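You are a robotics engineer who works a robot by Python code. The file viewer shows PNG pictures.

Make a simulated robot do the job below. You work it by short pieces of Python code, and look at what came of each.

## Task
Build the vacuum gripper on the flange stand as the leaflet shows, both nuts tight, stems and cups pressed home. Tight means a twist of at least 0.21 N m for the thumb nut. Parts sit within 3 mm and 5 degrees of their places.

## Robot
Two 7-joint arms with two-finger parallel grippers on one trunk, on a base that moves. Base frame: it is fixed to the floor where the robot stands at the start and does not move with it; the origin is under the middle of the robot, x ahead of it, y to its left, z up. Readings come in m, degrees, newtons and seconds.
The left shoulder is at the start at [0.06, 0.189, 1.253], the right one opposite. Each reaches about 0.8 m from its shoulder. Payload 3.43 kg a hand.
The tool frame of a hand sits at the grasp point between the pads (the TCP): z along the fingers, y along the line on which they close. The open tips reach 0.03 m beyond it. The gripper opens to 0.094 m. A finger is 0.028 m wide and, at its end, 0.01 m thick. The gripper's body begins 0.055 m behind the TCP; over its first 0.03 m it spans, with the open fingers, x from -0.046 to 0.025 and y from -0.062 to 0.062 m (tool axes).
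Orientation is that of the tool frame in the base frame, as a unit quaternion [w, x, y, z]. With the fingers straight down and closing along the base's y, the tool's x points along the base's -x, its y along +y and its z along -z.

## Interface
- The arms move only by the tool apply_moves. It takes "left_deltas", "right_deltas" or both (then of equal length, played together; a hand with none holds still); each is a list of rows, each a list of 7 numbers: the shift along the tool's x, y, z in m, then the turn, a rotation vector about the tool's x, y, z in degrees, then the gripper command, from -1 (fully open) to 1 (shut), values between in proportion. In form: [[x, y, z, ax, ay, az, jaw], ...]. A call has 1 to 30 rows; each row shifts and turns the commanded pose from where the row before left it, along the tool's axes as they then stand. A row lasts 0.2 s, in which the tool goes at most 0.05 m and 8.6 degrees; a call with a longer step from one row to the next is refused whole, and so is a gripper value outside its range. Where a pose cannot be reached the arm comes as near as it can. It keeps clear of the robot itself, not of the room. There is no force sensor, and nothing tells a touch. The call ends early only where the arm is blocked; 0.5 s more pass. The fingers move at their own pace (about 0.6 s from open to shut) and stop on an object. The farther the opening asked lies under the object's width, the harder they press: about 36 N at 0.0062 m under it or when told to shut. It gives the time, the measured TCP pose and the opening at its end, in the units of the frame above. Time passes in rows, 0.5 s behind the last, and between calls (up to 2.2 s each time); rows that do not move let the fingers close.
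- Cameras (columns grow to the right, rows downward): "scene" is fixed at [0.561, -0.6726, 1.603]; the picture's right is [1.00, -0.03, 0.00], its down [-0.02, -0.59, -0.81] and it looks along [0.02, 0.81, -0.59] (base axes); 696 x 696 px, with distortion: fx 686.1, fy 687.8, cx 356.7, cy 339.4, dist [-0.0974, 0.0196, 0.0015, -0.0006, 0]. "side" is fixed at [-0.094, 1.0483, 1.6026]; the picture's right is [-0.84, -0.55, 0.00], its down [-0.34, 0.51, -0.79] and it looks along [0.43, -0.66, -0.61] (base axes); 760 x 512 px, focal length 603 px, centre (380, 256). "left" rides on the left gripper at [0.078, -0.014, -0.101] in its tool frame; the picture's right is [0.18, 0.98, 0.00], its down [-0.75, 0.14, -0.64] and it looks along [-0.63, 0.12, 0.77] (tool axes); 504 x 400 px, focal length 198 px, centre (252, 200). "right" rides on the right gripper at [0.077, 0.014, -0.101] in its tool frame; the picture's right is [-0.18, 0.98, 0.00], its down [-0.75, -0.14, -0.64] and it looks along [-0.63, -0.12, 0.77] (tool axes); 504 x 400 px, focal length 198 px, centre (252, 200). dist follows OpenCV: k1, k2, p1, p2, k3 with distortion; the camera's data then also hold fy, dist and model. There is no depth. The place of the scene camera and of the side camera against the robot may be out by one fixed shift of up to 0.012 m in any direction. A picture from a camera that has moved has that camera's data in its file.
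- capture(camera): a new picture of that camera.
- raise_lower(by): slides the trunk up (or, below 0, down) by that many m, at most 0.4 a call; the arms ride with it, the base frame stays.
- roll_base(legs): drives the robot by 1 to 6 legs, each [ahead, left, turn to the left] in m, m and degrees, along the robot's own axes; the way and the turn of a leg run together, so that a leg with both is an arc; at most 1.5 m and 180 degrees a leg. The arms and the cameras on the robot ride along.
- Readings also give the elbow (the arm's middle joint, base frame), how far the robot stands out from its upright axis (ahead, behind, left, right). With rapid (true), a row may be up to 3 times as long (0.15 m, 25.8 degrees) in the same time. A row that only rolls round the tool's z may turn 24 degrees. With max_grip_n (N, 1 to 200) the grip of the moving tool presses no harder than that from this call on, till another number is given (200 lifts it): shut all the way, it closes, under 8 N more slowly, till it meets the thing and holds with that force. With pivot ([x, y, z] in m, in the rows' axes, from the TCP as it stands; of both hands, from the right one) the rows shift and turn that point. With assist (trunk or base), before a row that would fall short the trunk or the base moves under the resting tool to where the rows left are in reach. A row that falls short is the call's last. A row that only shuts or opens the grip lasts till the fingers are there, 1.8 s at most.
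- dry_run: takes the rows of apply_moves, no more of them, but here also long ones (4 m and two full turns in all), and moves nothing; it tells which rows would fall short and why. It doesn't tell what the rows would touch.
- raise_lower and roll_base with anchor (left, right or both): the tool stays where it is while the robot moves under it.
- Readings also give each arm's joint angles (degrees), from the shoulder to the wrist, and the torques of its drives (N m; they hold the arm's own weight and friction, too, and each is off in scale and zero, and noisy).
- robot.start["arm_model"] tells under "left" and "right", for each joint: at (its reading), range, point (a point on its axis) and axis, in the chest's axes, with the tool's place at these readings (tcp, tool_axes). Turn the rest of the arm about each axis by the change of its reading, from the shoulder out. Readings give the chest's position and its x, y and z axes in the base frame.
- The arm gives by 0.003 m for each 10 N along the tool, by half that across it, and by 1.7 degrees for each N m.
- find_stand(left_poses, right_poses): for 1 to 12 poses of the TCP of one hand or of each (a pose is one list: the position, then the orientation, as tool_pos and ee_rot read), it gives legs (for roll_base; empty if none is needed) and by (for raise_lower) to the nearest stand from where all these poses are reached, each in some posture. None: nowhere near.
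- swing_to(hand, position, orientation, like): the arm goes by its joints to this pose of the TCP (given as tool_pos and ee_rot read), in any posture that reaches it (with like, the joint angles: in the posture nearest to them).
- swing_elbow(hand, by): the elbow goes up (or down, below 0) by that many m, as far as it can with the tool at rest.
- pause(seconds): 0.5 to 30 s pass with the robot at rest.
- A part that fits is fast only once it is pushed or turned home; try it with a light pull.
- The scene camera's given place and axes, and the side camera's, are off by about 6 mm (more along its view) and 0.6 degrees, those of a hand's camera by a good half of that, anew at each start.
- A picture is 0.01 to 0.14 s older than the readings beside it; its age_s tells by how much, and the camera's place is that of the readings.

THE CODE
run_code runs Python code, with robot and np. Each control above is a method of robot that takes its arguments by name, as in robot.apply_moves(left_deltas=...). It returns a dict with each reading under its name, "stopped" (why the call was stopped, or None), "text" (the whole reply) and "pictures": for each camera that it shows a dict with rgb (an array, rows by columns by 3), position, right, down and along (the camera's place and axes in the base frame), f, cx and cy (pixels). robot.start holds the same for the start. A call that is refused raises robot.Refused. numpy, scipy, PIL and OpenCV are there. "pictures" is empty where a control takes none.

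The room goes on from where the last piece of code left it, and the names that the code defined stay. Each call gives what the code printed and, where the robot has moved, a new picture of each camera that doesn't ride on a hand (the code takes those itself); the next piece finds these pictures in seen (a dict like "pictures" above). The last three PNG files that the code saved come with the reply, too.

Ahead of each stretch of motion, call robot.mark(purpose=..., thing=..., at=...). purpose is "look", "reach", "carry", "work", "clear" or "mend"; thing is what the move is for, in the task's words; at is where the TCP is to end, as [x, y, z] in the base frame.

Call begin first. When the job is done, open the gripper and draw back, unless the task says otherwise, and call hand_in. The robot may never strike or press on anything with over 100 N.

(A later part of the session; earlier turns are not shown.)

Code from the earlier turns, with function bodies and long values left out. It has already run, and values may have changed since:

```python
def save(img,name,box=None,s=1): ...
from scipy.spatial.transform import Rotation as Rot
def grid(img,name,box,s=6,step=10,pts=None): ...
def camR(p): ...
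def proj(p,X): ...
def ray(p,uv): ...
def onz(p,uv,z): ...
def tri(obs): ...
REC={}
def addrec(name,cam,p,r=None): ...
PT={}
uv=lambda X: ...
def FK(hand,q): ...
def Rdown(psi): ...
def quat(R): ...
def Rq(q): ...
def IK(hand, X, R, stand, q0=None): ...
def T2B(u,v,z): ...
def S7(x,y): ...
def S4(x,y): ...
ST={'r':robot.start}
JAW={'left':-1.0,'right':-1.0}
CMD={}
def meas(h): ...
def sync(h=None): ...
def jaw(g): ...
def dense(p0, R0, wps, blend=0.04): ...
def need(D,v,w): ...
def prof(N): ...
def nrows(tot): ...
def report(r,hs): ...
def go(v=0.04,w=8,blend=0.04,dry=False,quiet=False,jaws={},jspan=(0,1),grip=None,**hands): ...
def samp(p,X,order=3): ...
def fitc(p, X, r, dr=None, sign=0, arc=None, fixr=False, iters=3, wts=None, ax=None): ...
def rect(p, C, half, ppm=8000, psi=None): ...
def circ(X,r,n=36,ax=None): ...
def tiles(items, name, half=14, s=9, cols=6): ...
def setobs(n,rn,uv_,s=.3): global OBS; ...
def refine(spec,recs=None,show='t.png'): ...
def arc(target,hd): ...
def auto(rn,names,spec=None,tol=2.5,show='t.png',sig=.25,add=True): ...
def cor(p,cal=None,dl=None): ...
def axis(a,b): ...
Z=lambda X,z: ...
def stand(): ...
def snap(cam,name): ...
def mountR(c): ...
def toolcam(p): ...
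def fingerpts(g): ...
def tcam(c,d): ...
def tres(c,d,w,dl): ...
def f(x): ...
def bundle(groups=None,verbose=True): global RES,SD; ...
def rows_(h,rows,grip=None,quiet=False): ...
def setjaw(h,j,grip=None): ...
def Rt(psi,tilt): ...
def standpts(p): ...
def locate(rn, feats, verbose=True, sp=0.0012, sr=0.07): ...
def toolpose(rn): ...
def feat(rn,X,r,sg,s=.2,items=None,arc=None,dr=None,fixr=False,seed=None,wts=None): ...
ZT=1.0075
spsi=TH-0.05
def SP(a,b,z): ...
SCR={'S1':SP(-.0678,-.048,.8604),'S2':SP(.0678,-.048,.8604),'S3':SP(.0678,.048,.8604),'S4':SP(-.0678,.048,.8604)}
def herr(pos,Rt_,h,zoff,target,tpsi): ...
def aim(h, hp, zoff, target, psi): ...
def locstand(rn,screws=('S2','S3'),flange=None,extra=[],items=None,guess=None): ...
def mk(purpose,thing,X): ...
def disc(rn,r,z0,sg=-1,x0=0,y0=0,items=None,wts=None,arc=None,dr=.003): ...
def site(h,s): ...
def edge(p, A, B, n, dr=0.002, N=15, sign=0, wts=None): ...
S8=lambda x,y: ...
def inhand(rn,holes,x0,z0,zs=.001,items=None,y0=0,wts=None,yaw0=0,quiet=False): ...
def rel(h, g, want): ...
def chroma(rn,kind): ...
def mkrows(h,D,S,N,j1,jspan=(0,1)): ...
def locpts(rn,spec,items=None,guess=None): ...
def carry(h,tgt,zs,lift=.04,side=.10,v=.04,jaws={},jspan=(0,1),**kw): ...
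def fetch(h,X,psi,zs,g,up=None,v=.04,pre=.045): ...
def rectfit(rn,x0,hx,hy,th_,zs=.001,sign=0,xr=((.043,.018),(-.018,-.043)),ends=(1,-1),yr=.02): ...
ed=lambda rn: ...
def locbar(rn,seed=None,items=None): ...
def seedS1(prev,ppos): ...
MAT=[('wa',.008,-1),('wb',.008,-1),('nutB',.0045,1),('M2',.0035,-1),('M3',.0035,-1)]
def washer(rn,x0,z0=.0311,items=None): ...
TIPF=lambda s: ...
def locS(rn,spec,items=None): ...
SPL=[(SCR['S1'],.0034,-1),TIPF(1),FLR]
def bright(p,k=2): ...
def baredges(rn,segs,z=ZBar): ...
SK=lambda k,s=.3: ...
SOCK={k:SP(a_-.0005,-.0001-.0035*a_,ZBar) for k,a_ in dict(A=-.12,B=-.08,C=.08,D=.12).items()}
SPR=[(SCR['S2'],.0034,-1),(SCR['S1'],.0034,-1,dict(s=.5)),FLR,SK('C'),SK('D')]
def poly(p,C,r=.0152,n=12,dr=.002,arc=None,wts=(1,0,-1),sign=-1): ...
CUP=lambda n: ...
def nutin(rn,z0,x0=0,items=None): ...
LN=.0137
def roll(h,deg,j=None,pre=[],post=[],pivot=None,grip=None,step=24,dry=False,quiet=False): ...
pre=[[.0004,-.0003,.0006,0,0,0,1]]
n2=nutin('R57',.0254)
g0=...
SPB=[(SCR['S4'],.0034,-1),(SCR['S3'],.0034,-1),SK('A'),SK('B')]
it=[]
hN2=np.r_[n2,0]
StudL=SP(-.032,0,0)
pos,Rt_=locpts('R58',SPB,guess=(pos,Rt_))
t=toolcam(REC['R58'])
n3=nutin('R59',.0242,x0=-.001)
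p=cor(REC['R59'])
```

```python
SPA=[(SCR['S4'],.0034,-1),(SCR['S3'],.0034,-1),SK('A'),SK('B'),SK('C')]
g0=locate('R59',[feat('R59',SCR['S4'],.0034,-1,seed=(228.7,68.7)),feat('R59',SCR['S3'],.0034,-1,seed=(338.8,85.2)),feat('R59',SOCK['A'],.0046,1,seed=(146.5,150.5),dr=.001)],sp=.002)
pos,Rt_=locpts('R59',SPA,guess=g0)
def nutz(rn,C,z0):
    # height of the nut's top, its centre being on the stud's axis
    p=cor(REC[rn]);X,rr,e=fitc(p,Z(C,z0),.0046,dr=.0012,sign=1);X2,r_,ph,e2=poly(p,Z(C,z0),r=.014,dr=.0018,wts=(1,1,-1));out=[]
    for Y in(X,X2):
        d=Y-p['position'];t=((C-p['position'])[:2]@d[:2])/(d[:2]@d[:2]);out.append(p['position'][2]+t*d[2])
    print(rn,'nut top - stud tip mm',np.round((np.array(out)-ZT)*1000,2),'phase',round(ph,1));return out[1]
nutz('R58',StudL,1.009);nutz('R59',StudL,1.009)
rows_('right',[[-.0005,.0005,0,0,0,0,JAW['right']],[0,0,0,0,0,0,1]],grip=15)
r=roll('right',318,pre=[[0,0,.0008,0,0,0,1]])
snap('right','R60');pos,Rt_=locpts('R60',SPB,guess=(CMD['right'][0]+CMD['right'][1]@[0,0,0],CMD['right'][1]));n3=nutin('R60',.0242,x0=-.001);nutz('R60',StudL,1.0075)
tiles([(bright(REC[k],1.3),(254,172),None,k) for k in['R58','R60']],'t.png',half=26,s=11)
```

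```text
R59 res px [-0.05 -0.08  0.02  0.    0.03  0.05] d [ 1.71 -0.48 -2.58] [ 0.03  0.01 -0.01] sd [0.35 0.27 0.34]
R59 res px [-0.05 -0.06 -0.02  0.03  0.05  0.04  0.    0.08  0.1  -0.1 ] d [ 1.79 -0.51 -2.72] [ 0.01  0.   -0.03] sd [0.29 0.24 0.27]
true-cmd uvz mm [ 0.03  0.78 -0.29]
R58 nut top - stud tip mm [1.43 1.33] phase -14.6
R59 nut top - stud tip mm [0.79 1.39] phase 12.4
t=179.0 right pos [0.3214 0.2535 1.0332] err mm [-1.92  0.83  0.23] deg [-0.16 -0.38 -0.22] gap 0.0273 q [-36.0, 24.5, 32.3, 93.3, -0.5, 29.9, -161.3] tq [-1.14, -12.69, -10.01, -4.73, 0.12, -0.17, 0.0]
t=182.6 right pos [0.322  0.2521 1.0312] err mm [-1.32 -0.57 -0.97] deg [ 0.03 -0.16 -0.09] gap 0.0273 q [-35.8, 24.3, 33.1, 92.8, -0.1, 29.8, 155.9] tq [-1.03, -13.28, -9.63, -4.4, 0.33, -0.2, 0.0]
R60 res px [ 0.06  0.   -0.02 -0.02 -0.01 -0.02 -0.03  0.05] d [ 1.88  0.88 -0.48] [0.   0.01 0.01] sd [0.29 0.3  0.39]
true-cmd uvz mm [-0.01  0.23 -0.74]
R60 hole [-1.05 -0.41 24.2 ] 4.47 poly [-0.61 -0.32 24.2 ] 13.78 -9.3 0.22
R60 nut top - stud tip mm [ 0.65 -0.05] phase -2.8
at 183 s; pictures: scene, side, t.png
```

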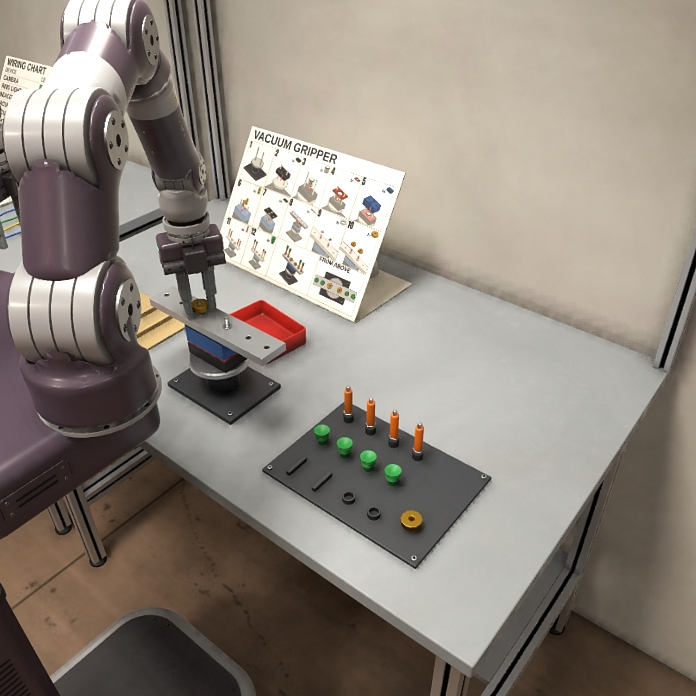

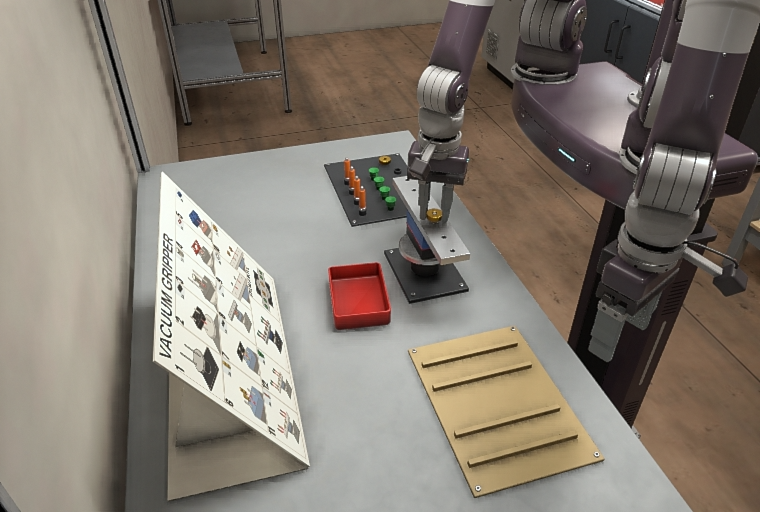

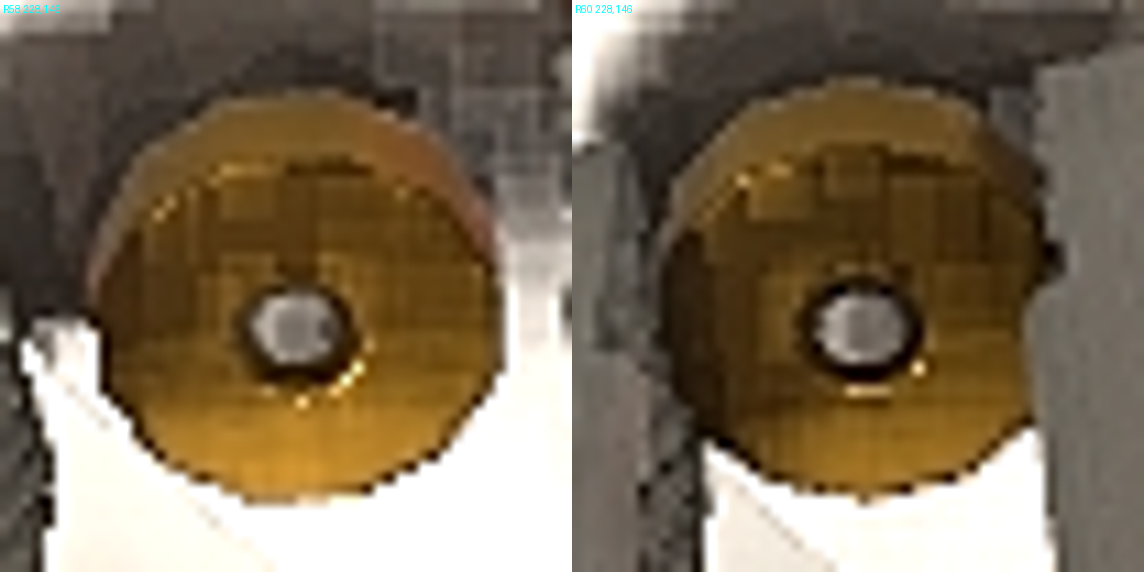

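```python
import inspect
snap('right','R61')
it=[]
C=nutin('R61',.0243,-.001,items=it)
print(C)
from PIL import Image
Image.fromarray(REC['R61']['rgb']).resize((1008,800),Image.BICUBIC).save('a.png')
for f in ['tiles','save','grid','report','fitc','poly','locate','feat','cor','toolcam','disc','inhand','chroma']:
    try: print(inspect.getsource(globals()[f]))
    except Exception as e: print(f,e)
print(SPB); print(SPA); print(SPL); print(SPR)
```

```text
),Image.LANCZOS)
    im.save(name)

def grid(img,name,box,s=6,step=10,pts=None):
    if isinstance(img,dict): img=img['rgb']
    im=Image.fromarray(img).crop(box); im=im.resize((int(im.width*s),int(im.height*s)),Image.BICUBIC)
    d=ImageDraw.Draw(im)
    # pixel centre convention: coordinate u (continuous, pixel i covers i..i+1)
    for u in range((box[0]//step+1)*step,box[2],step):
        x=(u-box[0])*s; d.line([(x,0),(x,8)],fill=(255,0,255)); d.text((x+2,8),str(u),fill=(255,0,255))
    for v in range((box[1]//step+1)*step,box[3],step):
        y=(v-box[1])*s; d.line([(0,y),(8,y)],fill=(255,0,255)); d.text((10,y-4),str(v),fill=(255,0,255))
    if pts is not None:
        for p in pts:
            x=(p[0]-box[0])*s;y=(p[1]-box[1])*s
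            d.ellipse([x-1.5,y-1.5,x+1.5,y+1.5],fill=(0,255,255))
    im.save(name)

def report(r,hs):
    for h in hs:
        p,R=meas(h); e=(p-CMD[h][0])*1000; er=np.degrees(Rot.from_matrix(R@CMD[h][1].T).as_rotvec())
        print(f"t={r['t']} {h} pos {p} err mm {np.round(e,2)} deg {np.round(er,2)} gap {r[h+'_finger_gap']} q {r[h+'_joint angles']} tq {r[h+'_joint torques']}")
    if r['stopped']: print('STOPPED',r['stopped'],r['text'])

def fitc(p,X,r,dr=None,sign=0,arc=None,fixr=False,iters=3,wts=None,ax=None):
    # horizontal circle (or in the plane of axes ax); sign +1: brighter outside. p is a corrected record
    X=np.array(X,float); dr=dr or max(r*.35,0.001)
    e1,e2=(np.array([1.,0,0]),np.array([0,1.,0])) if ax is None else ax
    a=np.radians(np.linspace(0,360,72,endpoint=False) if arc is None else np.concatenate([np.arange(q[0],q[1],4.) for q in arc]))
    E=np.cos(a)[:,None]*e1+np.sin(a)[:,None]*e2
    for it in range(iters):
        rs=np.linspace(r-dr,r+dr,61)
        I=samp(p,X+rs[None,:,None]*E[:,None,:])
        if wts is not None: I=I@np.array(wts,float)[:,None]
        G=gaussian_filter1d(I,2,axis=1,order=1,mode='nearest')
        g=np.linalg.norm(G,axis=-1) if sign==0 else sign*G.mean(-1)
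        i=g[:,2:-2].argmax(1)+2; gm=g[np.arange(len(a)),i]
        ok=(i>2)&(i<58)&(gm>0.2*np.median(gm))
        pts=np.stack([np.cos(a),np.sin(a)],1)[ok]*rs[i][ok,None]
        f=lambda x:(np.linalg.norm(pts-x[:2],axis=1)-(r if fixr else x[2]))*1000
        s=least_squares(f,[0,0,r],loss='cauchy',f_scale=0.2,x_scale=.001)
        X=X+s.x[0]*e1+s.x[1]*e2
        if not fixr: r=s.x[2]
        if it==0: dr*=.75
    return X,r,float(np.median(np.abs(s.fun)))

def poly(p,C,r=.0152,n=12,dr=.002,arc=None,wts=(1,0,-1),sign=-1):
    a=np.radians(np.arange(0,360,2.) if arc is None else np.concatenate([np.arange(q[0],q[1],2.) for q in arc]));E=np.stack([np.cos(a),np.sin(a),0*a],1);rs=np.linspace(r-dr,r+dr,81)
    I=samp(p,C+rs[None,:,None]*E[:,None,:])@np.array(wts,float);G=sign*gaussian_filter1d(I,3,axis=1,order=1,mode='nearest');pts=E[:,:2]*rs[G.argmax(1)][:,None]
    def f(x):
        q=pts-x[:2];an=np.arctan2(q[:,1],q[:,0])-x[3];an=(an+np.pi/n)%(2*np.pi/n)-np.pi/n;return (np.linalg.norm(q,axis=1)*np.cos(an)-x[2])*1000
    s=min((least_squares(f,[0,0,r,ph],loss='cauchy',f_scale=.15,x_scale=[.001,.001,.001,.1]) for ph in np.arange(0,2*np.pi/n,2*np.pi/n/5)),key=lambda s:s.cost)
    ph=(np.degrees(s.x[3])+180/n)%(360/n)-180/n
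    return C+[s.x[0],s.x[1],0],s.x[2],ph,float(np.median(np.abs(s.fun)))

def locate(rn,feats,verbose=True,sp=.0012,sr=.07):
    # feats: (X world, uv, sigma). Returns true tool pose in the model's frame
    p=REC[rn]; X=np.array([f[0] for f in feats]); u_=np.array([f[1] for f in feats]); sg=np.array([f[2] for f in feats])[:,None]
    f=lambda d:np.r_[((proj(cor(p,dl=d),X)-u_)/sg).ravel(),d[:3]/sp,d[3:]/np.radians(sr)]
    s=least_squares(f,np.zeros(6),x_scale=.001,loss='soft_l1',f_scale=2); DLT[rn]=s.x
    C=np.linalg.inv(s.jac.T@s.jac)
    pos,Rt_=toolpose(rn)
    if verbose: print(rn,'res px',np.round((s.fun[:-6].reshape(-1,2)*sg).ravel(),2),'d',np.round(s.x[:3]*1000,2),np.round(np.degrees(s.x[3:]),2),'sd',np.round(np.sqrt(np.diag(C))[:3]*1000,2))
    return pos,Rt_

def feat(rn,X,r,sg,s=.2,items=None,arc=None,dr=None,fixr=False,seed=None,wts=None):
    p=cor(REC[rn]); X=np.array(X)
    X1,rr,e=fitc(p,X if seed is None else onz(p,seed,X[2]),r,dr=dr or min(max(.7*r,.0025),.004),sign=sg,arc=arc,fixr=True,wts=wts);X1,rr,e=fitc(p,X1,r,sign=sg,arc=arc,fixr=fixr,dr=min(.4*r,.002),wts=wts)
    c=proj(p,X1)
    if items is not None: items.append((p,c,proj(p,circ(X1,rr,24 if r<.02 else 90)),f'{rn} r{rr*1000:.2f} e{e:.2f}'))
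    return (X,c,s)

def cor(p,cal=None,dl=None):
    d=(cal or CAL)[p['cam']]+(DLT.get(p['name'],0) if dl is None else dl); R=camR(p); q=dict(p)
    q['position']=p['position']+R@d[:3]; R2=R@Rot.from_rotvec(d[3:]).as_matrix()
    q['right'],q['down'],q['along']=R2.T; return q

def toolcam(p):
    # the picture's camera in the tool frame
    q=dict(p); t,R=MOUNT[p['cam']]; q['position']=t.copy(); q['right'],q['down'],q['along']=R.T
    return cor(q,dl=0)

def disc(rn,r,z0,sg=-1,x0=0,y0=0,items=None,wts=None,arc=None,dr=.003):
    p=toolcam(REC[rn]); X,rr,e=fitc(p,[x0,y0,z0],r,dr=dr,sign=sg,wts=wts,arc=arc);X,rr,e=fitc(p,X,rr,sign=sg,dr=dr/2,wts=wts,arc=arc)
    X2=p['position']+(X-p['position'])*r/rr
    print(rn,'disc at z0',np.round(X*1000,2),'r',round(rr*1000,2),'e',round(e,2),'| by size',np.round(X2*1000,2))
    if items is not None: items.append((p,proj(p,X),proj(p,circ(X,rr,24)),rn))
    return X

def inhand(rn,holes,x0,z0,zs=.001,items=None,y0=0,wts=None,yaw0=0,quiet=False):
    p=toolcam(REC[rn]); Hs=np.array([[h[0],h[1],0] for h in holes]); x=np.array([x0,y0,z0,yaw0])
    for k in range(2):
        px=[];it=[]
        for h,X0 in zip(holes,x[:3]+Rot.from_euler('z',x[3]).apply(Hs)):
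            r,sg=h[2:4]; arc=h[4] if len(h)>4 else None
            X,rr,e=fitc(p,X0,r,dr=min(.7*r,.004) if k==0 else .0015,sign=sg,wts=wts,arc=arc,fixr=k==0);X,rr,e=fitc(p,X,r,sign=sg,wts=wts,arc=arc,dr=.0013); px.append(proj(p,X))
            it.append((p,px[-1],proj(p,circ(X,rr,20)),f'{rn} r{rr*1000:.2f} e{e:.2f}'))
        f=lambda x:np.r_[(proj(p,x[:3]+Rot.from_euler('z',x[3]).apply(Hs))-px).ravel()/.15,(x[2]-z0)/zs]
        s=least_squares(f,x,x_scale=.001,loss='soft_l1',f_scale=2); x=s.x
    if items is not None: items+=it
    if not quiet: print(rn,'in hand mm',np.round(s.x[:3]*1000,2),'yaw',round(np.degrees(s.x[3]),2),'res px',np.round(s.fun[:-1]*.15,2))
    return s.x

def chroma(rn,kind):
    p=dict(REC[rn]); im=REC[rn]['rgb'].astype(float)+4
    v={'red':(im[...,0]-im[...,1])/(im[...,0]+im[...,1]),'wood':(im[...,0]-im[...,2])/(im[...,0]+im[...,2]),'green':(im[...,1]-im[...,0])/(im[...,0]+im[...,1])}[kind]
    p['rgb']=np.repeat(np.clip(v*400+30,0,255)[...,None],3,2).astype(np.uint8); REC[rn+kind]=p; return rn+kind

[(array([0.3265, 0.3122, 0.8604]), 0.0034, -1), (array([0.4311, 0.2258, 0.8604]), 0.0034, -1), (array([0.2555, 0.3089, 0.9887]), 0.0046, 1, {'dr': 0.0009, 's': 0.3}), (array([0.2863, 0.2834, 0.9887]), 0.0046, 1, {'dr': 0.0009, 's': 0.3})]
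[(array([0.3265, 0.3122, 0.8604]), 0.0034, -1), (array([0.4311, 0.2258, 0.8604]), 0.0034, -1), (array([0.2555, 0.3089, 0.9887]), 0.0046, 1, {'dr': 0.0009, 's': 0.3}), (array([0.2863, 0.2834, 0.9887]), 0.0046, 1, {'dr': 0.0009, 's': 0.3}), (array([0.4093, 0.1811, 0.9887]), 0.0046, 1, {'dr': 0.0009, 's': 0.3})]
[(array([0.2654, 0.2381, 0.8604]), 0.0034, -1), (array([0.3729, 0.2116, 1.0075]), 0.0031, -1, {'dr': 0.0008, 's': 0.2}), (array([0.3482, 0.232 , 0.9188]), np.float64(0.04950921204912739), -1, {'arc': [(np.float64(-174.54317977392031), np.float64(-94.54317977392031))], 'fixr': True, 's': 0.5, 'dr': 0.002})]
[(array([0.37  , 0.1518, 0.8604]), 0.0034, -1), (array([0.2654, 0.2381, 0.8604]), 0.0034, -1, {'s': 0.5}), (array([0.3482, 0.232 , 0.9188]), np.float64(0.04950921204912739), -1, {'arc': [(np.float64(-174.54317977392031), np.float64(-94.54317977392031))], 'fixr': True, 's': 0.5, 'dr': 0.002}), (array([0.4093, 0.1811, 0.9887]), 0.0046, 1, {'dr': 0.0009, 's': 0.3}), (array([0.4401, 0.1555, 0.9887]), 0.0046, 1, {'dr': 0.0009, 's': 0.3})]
at 183 s; pictures: a.png
```

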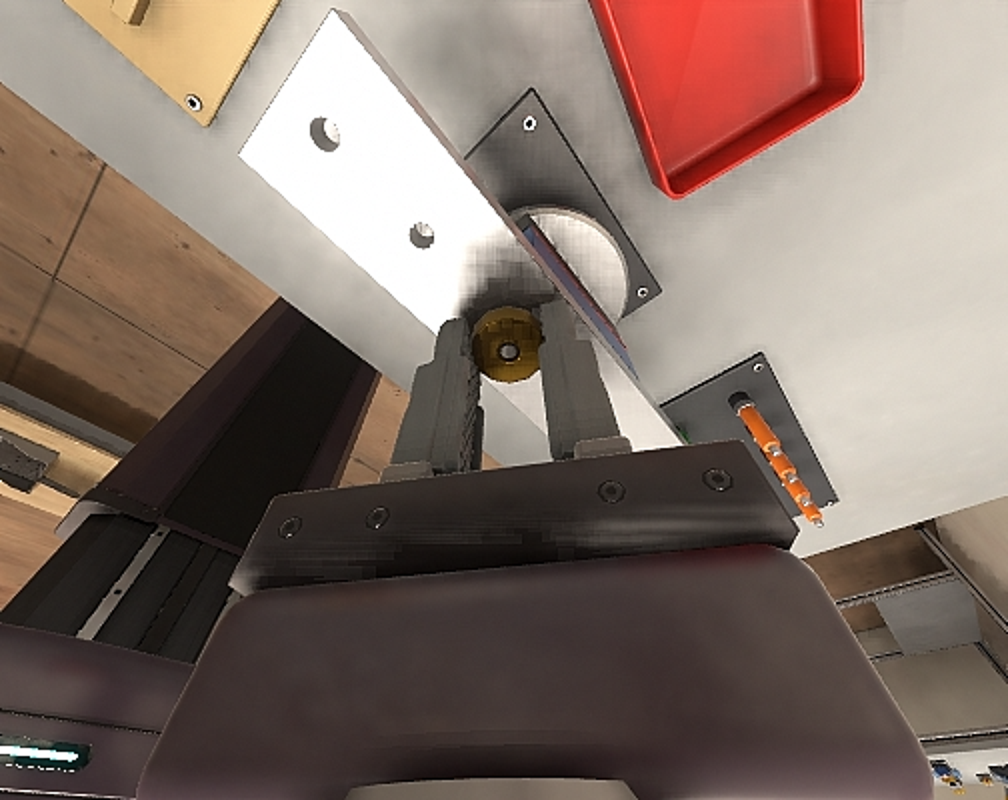

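```python
C=nutin('R61',.0243,-.001)
pos,R=locpts('R61',SPB)
print(pos, uv(pos+R@C-StudL)*1000, StudL)
nutz('R61',StudL,ZT)
```

```text
R61 hole [-1.12 -0.42 24.3 ] 4.47 poly [-0.66 -0.31 24.3 ] 13.8 -9.4 0.23
R61 res px [ 0.06  0.   -0.01 -0.02 -0.01 -0.01 -0.03  0.04] d [ 1.87  0.87 -0.48] [0.   0.01 0.01] sd [0.29 0.3  0.39]
true-cmd uvz mm [-0.02  0.22 -0.75]
[0.3234 0.2529 1.0314] [   0.195    -0.4379 1007.1276] [0.3236 0.2524 0.    ]
R61 nut top - stud tip mm [ 0.63 -0.09] phase -3.0
at 183 s; pictures: none, as the robot has not moved
```

```python
def stroke(deg=318,back=318,d=(0,0,0),dz=.0009,grip=15):
    rows_('right',[[0,0,0,0,0,0,jaw(.04)]],quiet=True)
    roll('right',-back,pre=[[d[0],d[1],d[2],0,0,0,JAW['right']]] if np.any(d) else [],quiet=True)
    rows_('right',[[0,0,0,0,0,0,1]],grip=grip)
    if deg: roll('right',deg,pre=[[0,0,dz,0,0,0,1]])
mk('work','first thumb nut',CMD['right'][0]-[0,0,.001])
stroke()
snap('right','R62')
C=nutin('R62',.0243,-.001)
pos,R=locpts('R62',SPB)
nutz('R62',StudL,ZT-.001)
```

```text
t=187.8 right pos [0.3211 0.2518 1.0329] err mm [-2.22 -0.87  0.73] deg [-0.16 -0.38 -0.22] gap 0.0276 q [-35.9, 24.5, 32.7, 93.0, -0.4, 29.9, -161.6] tq [-0.95, -11.45, -9.16, -4.55, 0.22, -0.2, -0.08]
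t=191.4 right pos [0.3216 0.2519 1.0297] err mm [-1.72 -0.77 -1.57] deg [-0.03  0.16 -0.09] gap 0.0276 q [-35.7, 24.2, 33.3, 92.7, 0.1, 29.7, 155.8] tq [-1.27, -13.27, -9.75, -4.28, 0.23, -0.19, -0.05]
R62 hole [-0.64 -0.16 24.3 ] 4.28 poly [-0.04 -0.07 24.3 ] 13.67 7.1 0.17
R62 res px [ 0.14 -0.   -0.1  -0.02 -0.04 -0.07 -0.01  0.12] d [ 2.01  0.94 -0.59] [ 0.   -0.    0.02] sd [0.29 0.31 0.39]
true-cmd uvz mm [ 0.29  0.22 -0.11]
R62 nut top - stud tip mm [-0.05 -1.16] phase 12.9
at 191 s; pictures: scene, side
```

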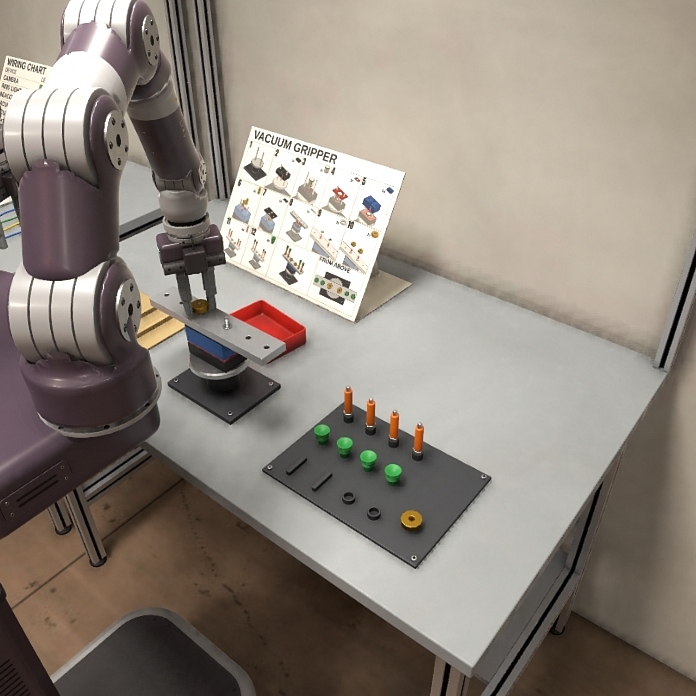

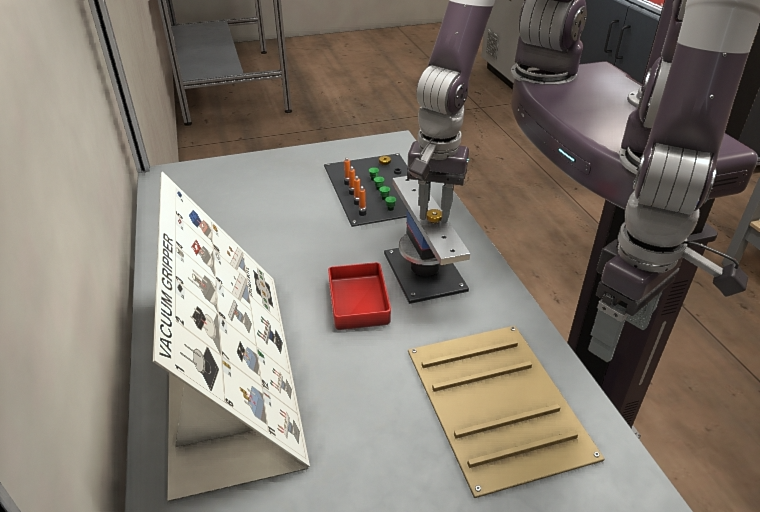

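```python
stroke(dz=.0011)
snap('right','R63')
C=nutin('R63',.0243,-.001)
pos,R=locpts('R63',SPB)
nutz('R63',StudL,ZT-.002)
grid(REC['R63'],'a.png',(215,135,295,205),s=10)
```

```text
t=196.6 right pos [0.3206 0.2518 1.0301] err mm [-2.72 -0.87 -1.17] deg [ 0.03 -0.25  0.1 ] gap 0.0273 q [-35.9, 24.3, 33.3, 92.8, -0.3, 29.4, -161.8] tq [-1.26, -13.0, -9.3, -4.06, 0.12, -0.01, 0.01]
t=200.1 right pos [0.3207 0.2528 1.0287] err mm [-2.62  0.13 -1.47] deg [-0.13 -0.19 -0.09] gap 0.0274 q [-35.8, 24.2, 33.7, 92.4, -0.1, 29.6, 156.0] tq [-1.05, -12.16, -8.76, -3.23, 0.21, 0.45, 0.02]
R63 hole [-0.68 -0.2  24.3 ] 5.03 poly [-0.04 -0.04 24.3 ] 14.27 -6.4 0.21
R63 res px [ 0.06  0.01  0.09 -0.15 -0.08  0.18 -0.07 -0.03] d [ 1.2   1.93 -0.53] [ 0.03  0.05 -0.02] sd [0.31 0.31 0.4 ]
true-cmd uvz mm [-0.05  0.49 -0.5 ]
R63 nut top - stud tip mm [-2.12 -1.19] phase -3.5
at 200 s; pictures: scene, side, a.png
```

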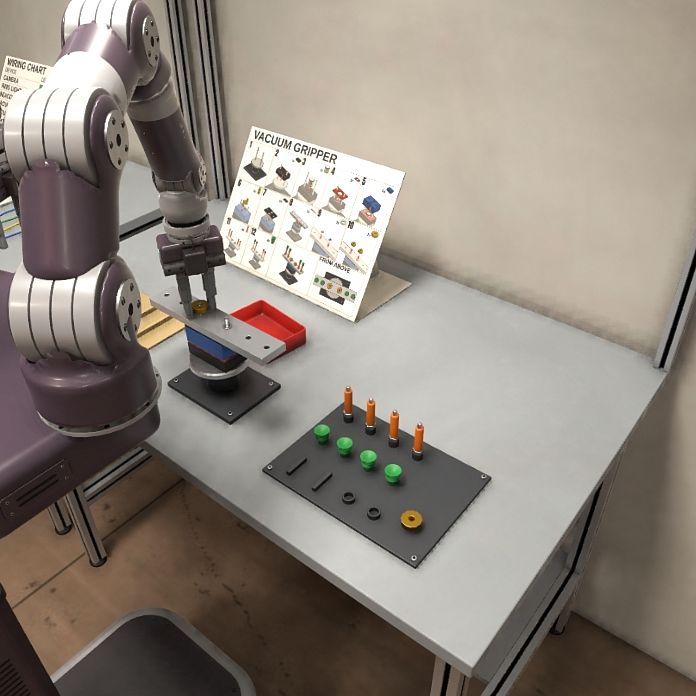

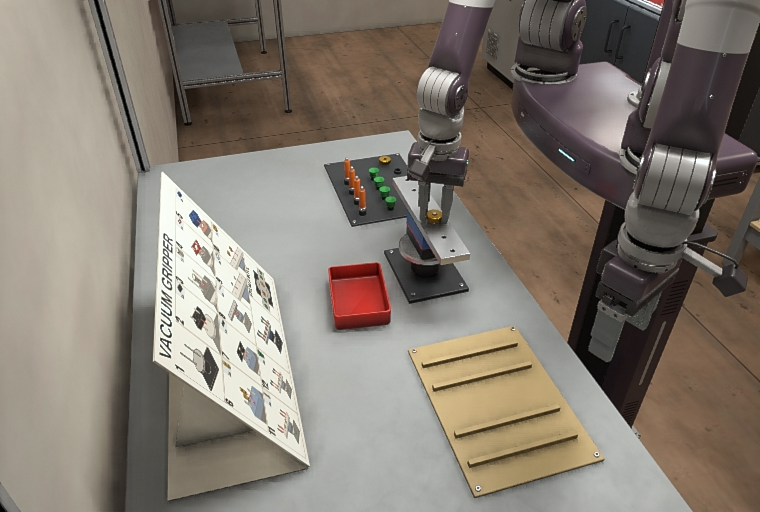

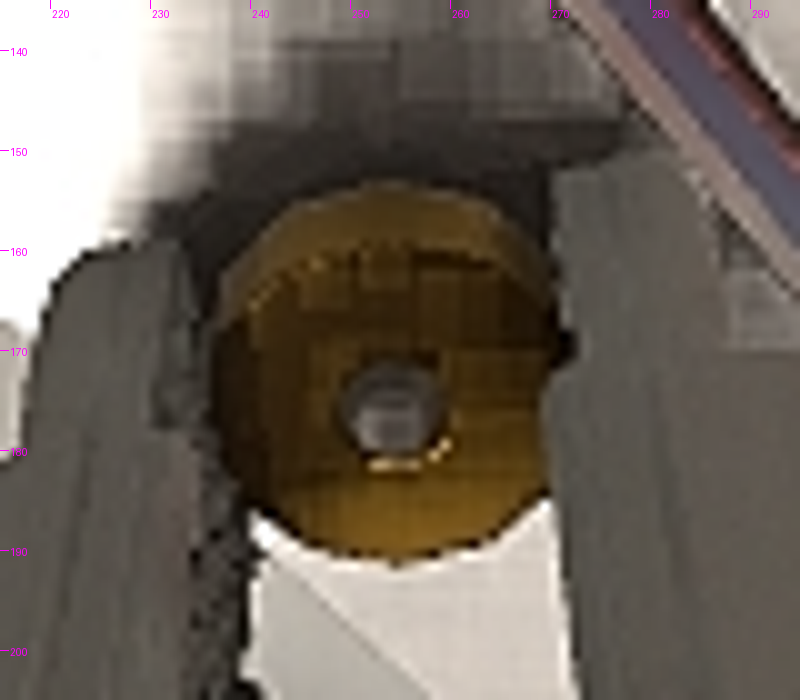

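```python
def tq7(): return ST['r']['right_joint torques'][6]
def q7(): return ST['r']['right_joint angles'][6]
stroke(deg=0,back=318)
t0=tq7()
for k,d in enumerate([140,90,88]):
    roll('right',d,pre=[[0,0,.0009,0,0,0,1]] if k==0 else [])
    if abs(tq7())>.18: break
snap('right','R64')
C=nutin('R64',.0243,-.001)
```

```text
t=205.5 right pos [0.3207 0.2521 1.03  ] err mm [-2.62 -0.57 -0.17] deg [-0.09 -0.06 -0.38] gap 0.0273 q [-35.9, 24.4, 33.4, 92.5, -0.4, 29.7, -161.3] tq [-1.39, -13.51, -9.75, -4.22, 0.33, -0.15, -0.06]
t=207.5 right pos [0.321  0.253  1.0286] err mm [-2.32  0.33 -0.67] deg [ 0.05 -0.32 -0.48] gap 0.0273 q [-36.0, 24.3, 33.7, 92.3, -0.6, 29.6, -21.0] tq [-1.17, -12.2, -8.57, -3.2, 0.29, 0.48, 0.03]
t=208.9 right pos [0.3229 0.2543 1.0296] err mm [-0.42  1.63  0.33] deg [-0.21 -0.15 -0.15] gap 0.0273 q [-35.8, 24.3, 33.8, 92.1, -0.2, 29.8, 68.2] tq [-2.07, -12.63, -8.66, -3.21, 0.58, 0.41, -0.02]
t=210.1 right pos [0.3218 0.2514 1.0282] err mm [-1.52 -1.27 -1.07] deg [ 0.12 -0.22  0.16] gap 0.0283 q [-35.8, 24.1, 34.1, 92.2, -0.3, 29.3, 155.9] tq [-0.9, -12.28, -9.64, -4.29, 0.36, 0.13, 0.25]
R64 hole [-0.51 -0.36 24.3 ] 4.93 poly [-0.03  0.02 24.3 ] 14.29 8.8 0.32
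at 210 s; pictures: scene, side
```

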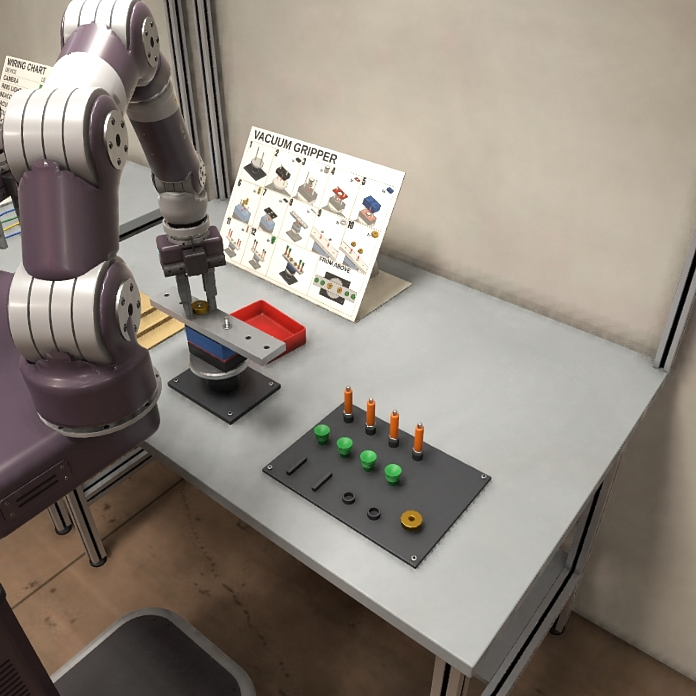

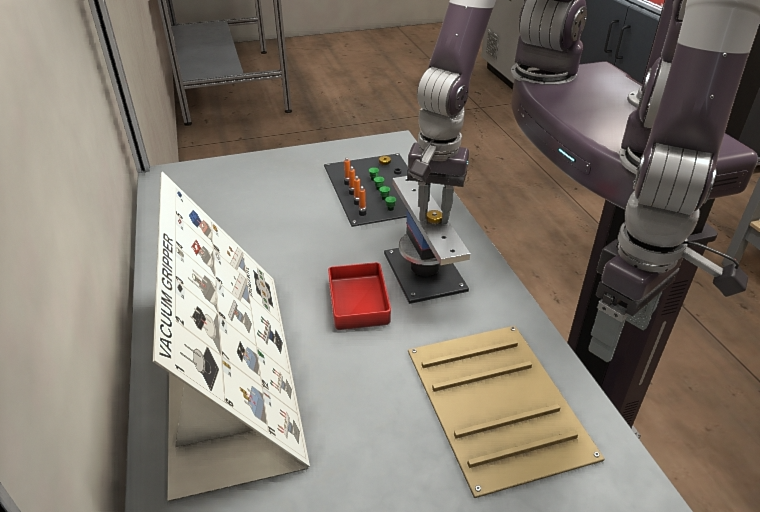

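```python
print(ST['r']["right joints allow a turn about the tool's z of"])
rows_('right',[[0,0,0,0,0,0,1],[0,0,0,0,0,0,1],[0,0,0,0,0,3.5,1],[0,0,0,0,0,3.5,1]],grip=24)
print([robot.capture(camera='right').get('right_joint torques',[None]*7)[6] for i in range(4)])
snap('right','R65')
grid(REC['R64'],'a.png',(215,135,295,205),s=8);grid(REC['R65'],'b.png',(215,135,295,205),s=8)
```

```text
[10.0, -320.0]
t=211.1 right pos [0.3217 0.2518 1.0283] err mm [-1.62 -0.87 -0.97] deg [-0.12 -0.34  0.67] gap 0.0287 q [-35.9, 24.3, 33.9, 92.0, -0.3, 29.7, 162.6] tq [-0.7, -12.82, -9.59, -4.2, 0.45, -0.01, 0.28]
[None, None, None, None]
at 211 s; pictures: scene, side, a.png, b.png
```

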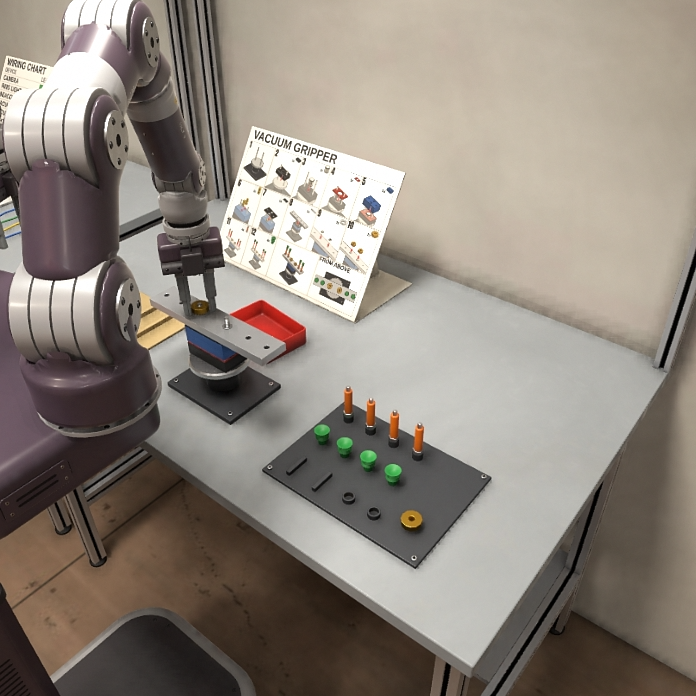

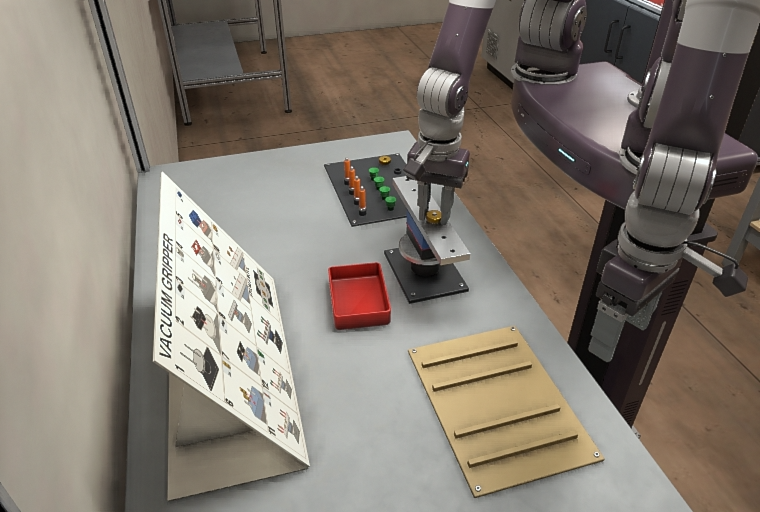

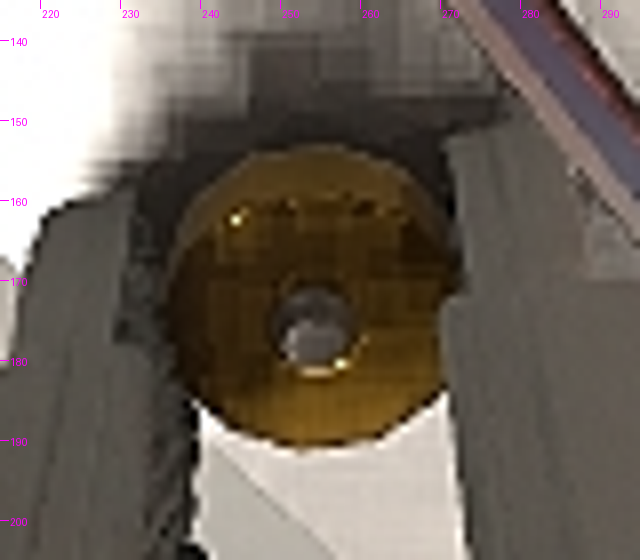

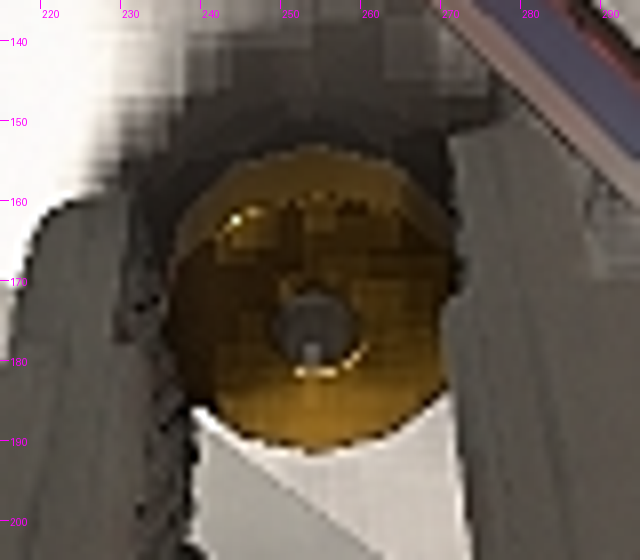

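```python
print(MAT, PT['nutB'] if 'nutB' in PT else None)
p,R=CMD['right']
mk('clear','first thumb nut',p+[0,0,.04])
rows_('right',[[0,0,0,0,0,0,jaw(.042)]],grip=15)
psi0=spsi-217
print(np.round(np.degrees(Rot.from_matrix(Rdown(psi0)@R.T).as_rotvec()),1))
site('right','mat'); p,R=CMD['right']
NB=T2B(.5458,.3528,.8926)
mk('reach','second thumb nut',NB)
d=NB-p; d[2]=0
wp=[(p+[0,0,.05],Rdown(psi0+25)),(Z(p+d*.45,1.085),Rdown(psi0+110)),(Z(p+d*.95,1.0),Rdown(spsi-25)),(Z(NB,.95),Rdown(spsi-15)),(Z(NB,.9126),Rdown(spsi-15))]
go(right=wp,v=.04,w=8.4,blend=.03,dry=True)
```

```text
[('wa', 0.008, -1), ('wb', 0.008, -1), ('nutB', 0.0045, 1), ('M2', 0.0035, -1), ('M3', 0.0035, -1)] [ 0.6455 -0.0748  0.8672]
t=211.7 right pos [0.3214 0.2511 1.0285] err mm [-1.92 -1.57 -0.77] deg [-0.23 -0.11  0.03] gap 0.0416 q [-35.9, 24.3, 33.9, 92.1, -0.4, 29.8, 163.2] tq [-0.74, -12.5, -9.38, -4.27, 0.15, 0.0, 0.0]
[0. 0. 0.]
27 every row is in reach
at 212 s; pictures: scene, side
```

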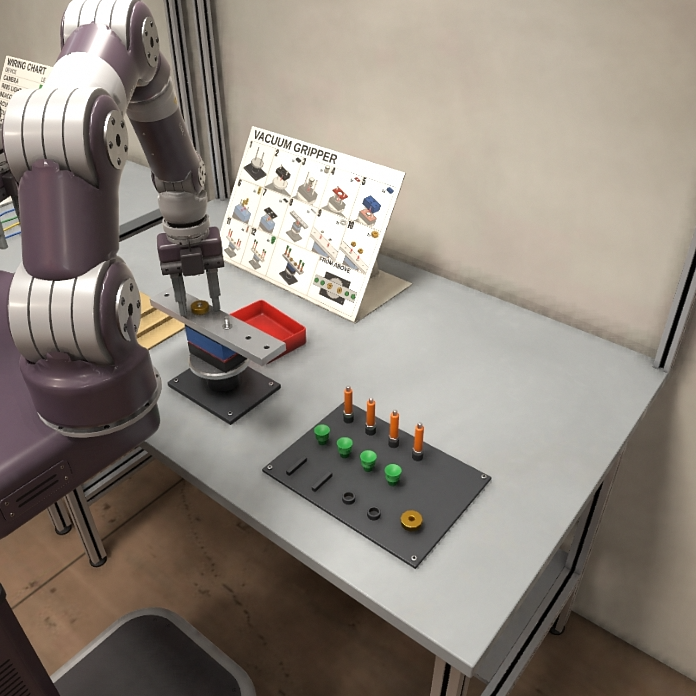

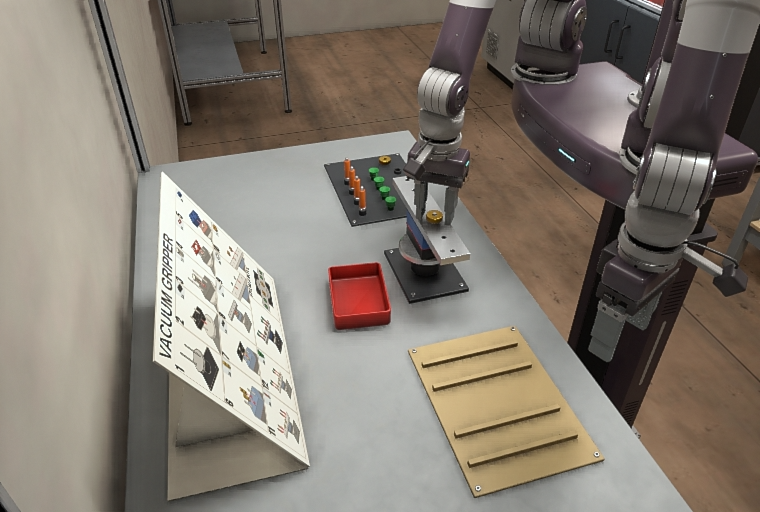

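```python
go(right=wp,v=.04,w=8.4,blend=.03)
snap('right','R66')
it=[]
pos,R=locpts('R66',MAT[2:],it)
tiles(it,'a.png',half=14,s=9)
Image.fromarray(REC['R66']['rgb']).resize((1008,800),Image.BICUBIC).save('b.png')
print(uv(pos), np.round(np.degrees(Rot.from_matrix(R@CMD['right'][1].T).as_rotvec()),2))
p=cor(REC['R66']);print(poly(p,PT['nutB'],r=.014,dr=.0018,wts=(1,1,-1)), (spsi-15+15)%30-15)
```

```text
t=217.6 right pos [ 0.6449 -0.0779  0.913 ] err mm [-0.67 -3.03  0.4 ] deg [ 0.15  0.05 -0.12] gap 0.0416 q [42.0, 36.9, 42.5, 87.8, 1.1, 12.7, -117.8] tq [-1.3, -12.43, -8.08, -2.99, 0.08, -0.09, 0.01]
R66 res px [ 0.03  0.08 -0.02 -0.   -0.02 -0.09] d [-1.18 -0.7  -0.06] [ 0.01 -0.01  0.02] sd [0.24 0.26 0.28]
true-cmd uvz mm [ 2.13 -1.68  0.85]
[0.5479 0.3511 0.9134] [ 0.2   0.01 -0.11]
(array([ 0.6455, -0.0749,  0.8672]), np.float64(0.014035359135967733), np.float64(5.771982486758866), 0.09817698635367686) 5.456820226079685
at 218 s; pictures: scene, side, a.png, b.png
```

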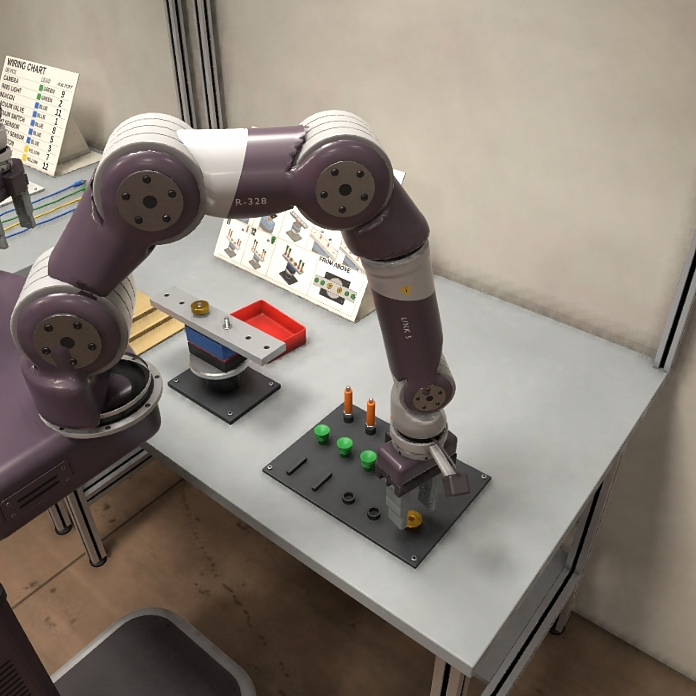

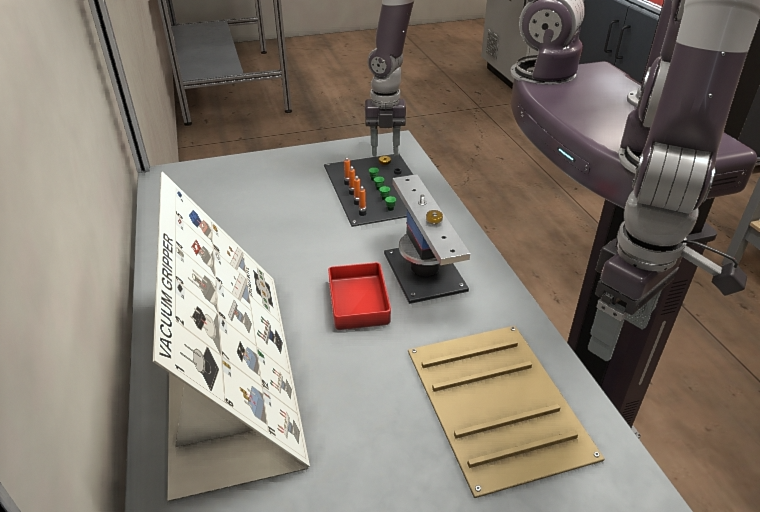

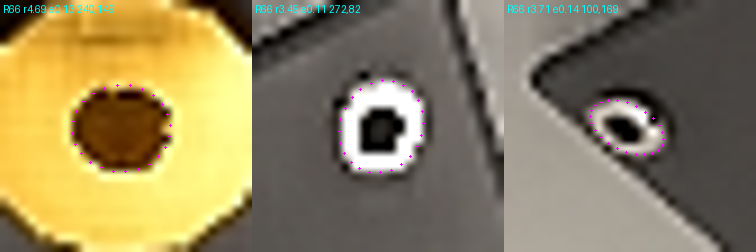

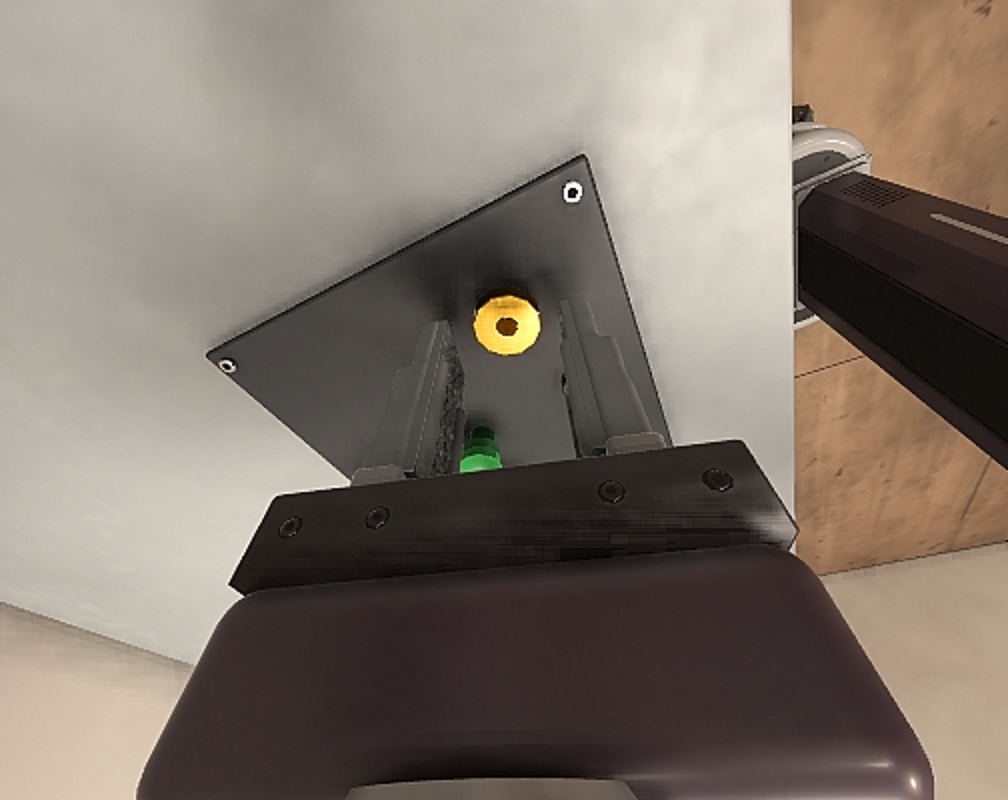

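```python
CMD['right']=(pos,CMD['right'][1])
tg=aim('right',np.array([-.001,0,.0250,0]),0,PT['nutB'],spsi-15)
mk('reach','second thumb nut',tg[0])
go(right=[(tg[0]+[0,0,.010],tg[1]),tg],v=.012,blend=.005)
rows_('right',[[0,0,0,0,0,0,1]],grip=15)
snap('right','R67'); it=[]
pos,R=locpts('R67',MAT[2:],it)
C=nutin('R67',pos[2]-PT['nutB'][2],-.001,it)
tiles(it,'a.png',half=22,s=7)
```

```text
t=219.1 right pos [ 0.6455 -0.0758  0.8916] err mm [-0.62 -0.22 -0.6 ] deg [ 0.1  -0.05 -0.12] gap 0.0416 q [41.6, 40.9, 43.0, 85.0, 1.2, 11.0, -117.5] tq [-0.45, -13.74, -7.94, -2.5, 0.23, -0.07, -0.06]
t=220.1 right pos [ 0.6453 -0.0756  0.8921] err mm [-0.82 -0.02 -0.1 ] deg [-0.05  0.15 -0.23] gap 0.0296 q [41.5, 40.9, 42.9, 85.0, 0.7, 11.2, -116.9] tq [-1.05, -13.24, -8.36, -2.88, 0.08, 0.02, 0.01]
R67 res px [ 0.33 -0.03 -0.21 -0.   -0.05  0.04] d [-1.63 -0.15  0.06] [-0.01 -0.01 -0.04] sd [0.23 0.22 0.24]
true-cmd uvz mm [-0.01  0.23 -0.75]
R67 hole [-0.83 -0.13 24.25] 4.88 poly [-0.83 -0.11 24.25] 14.06 0.6 0.14
at 220 s; pictures: scene, side, a.png
```

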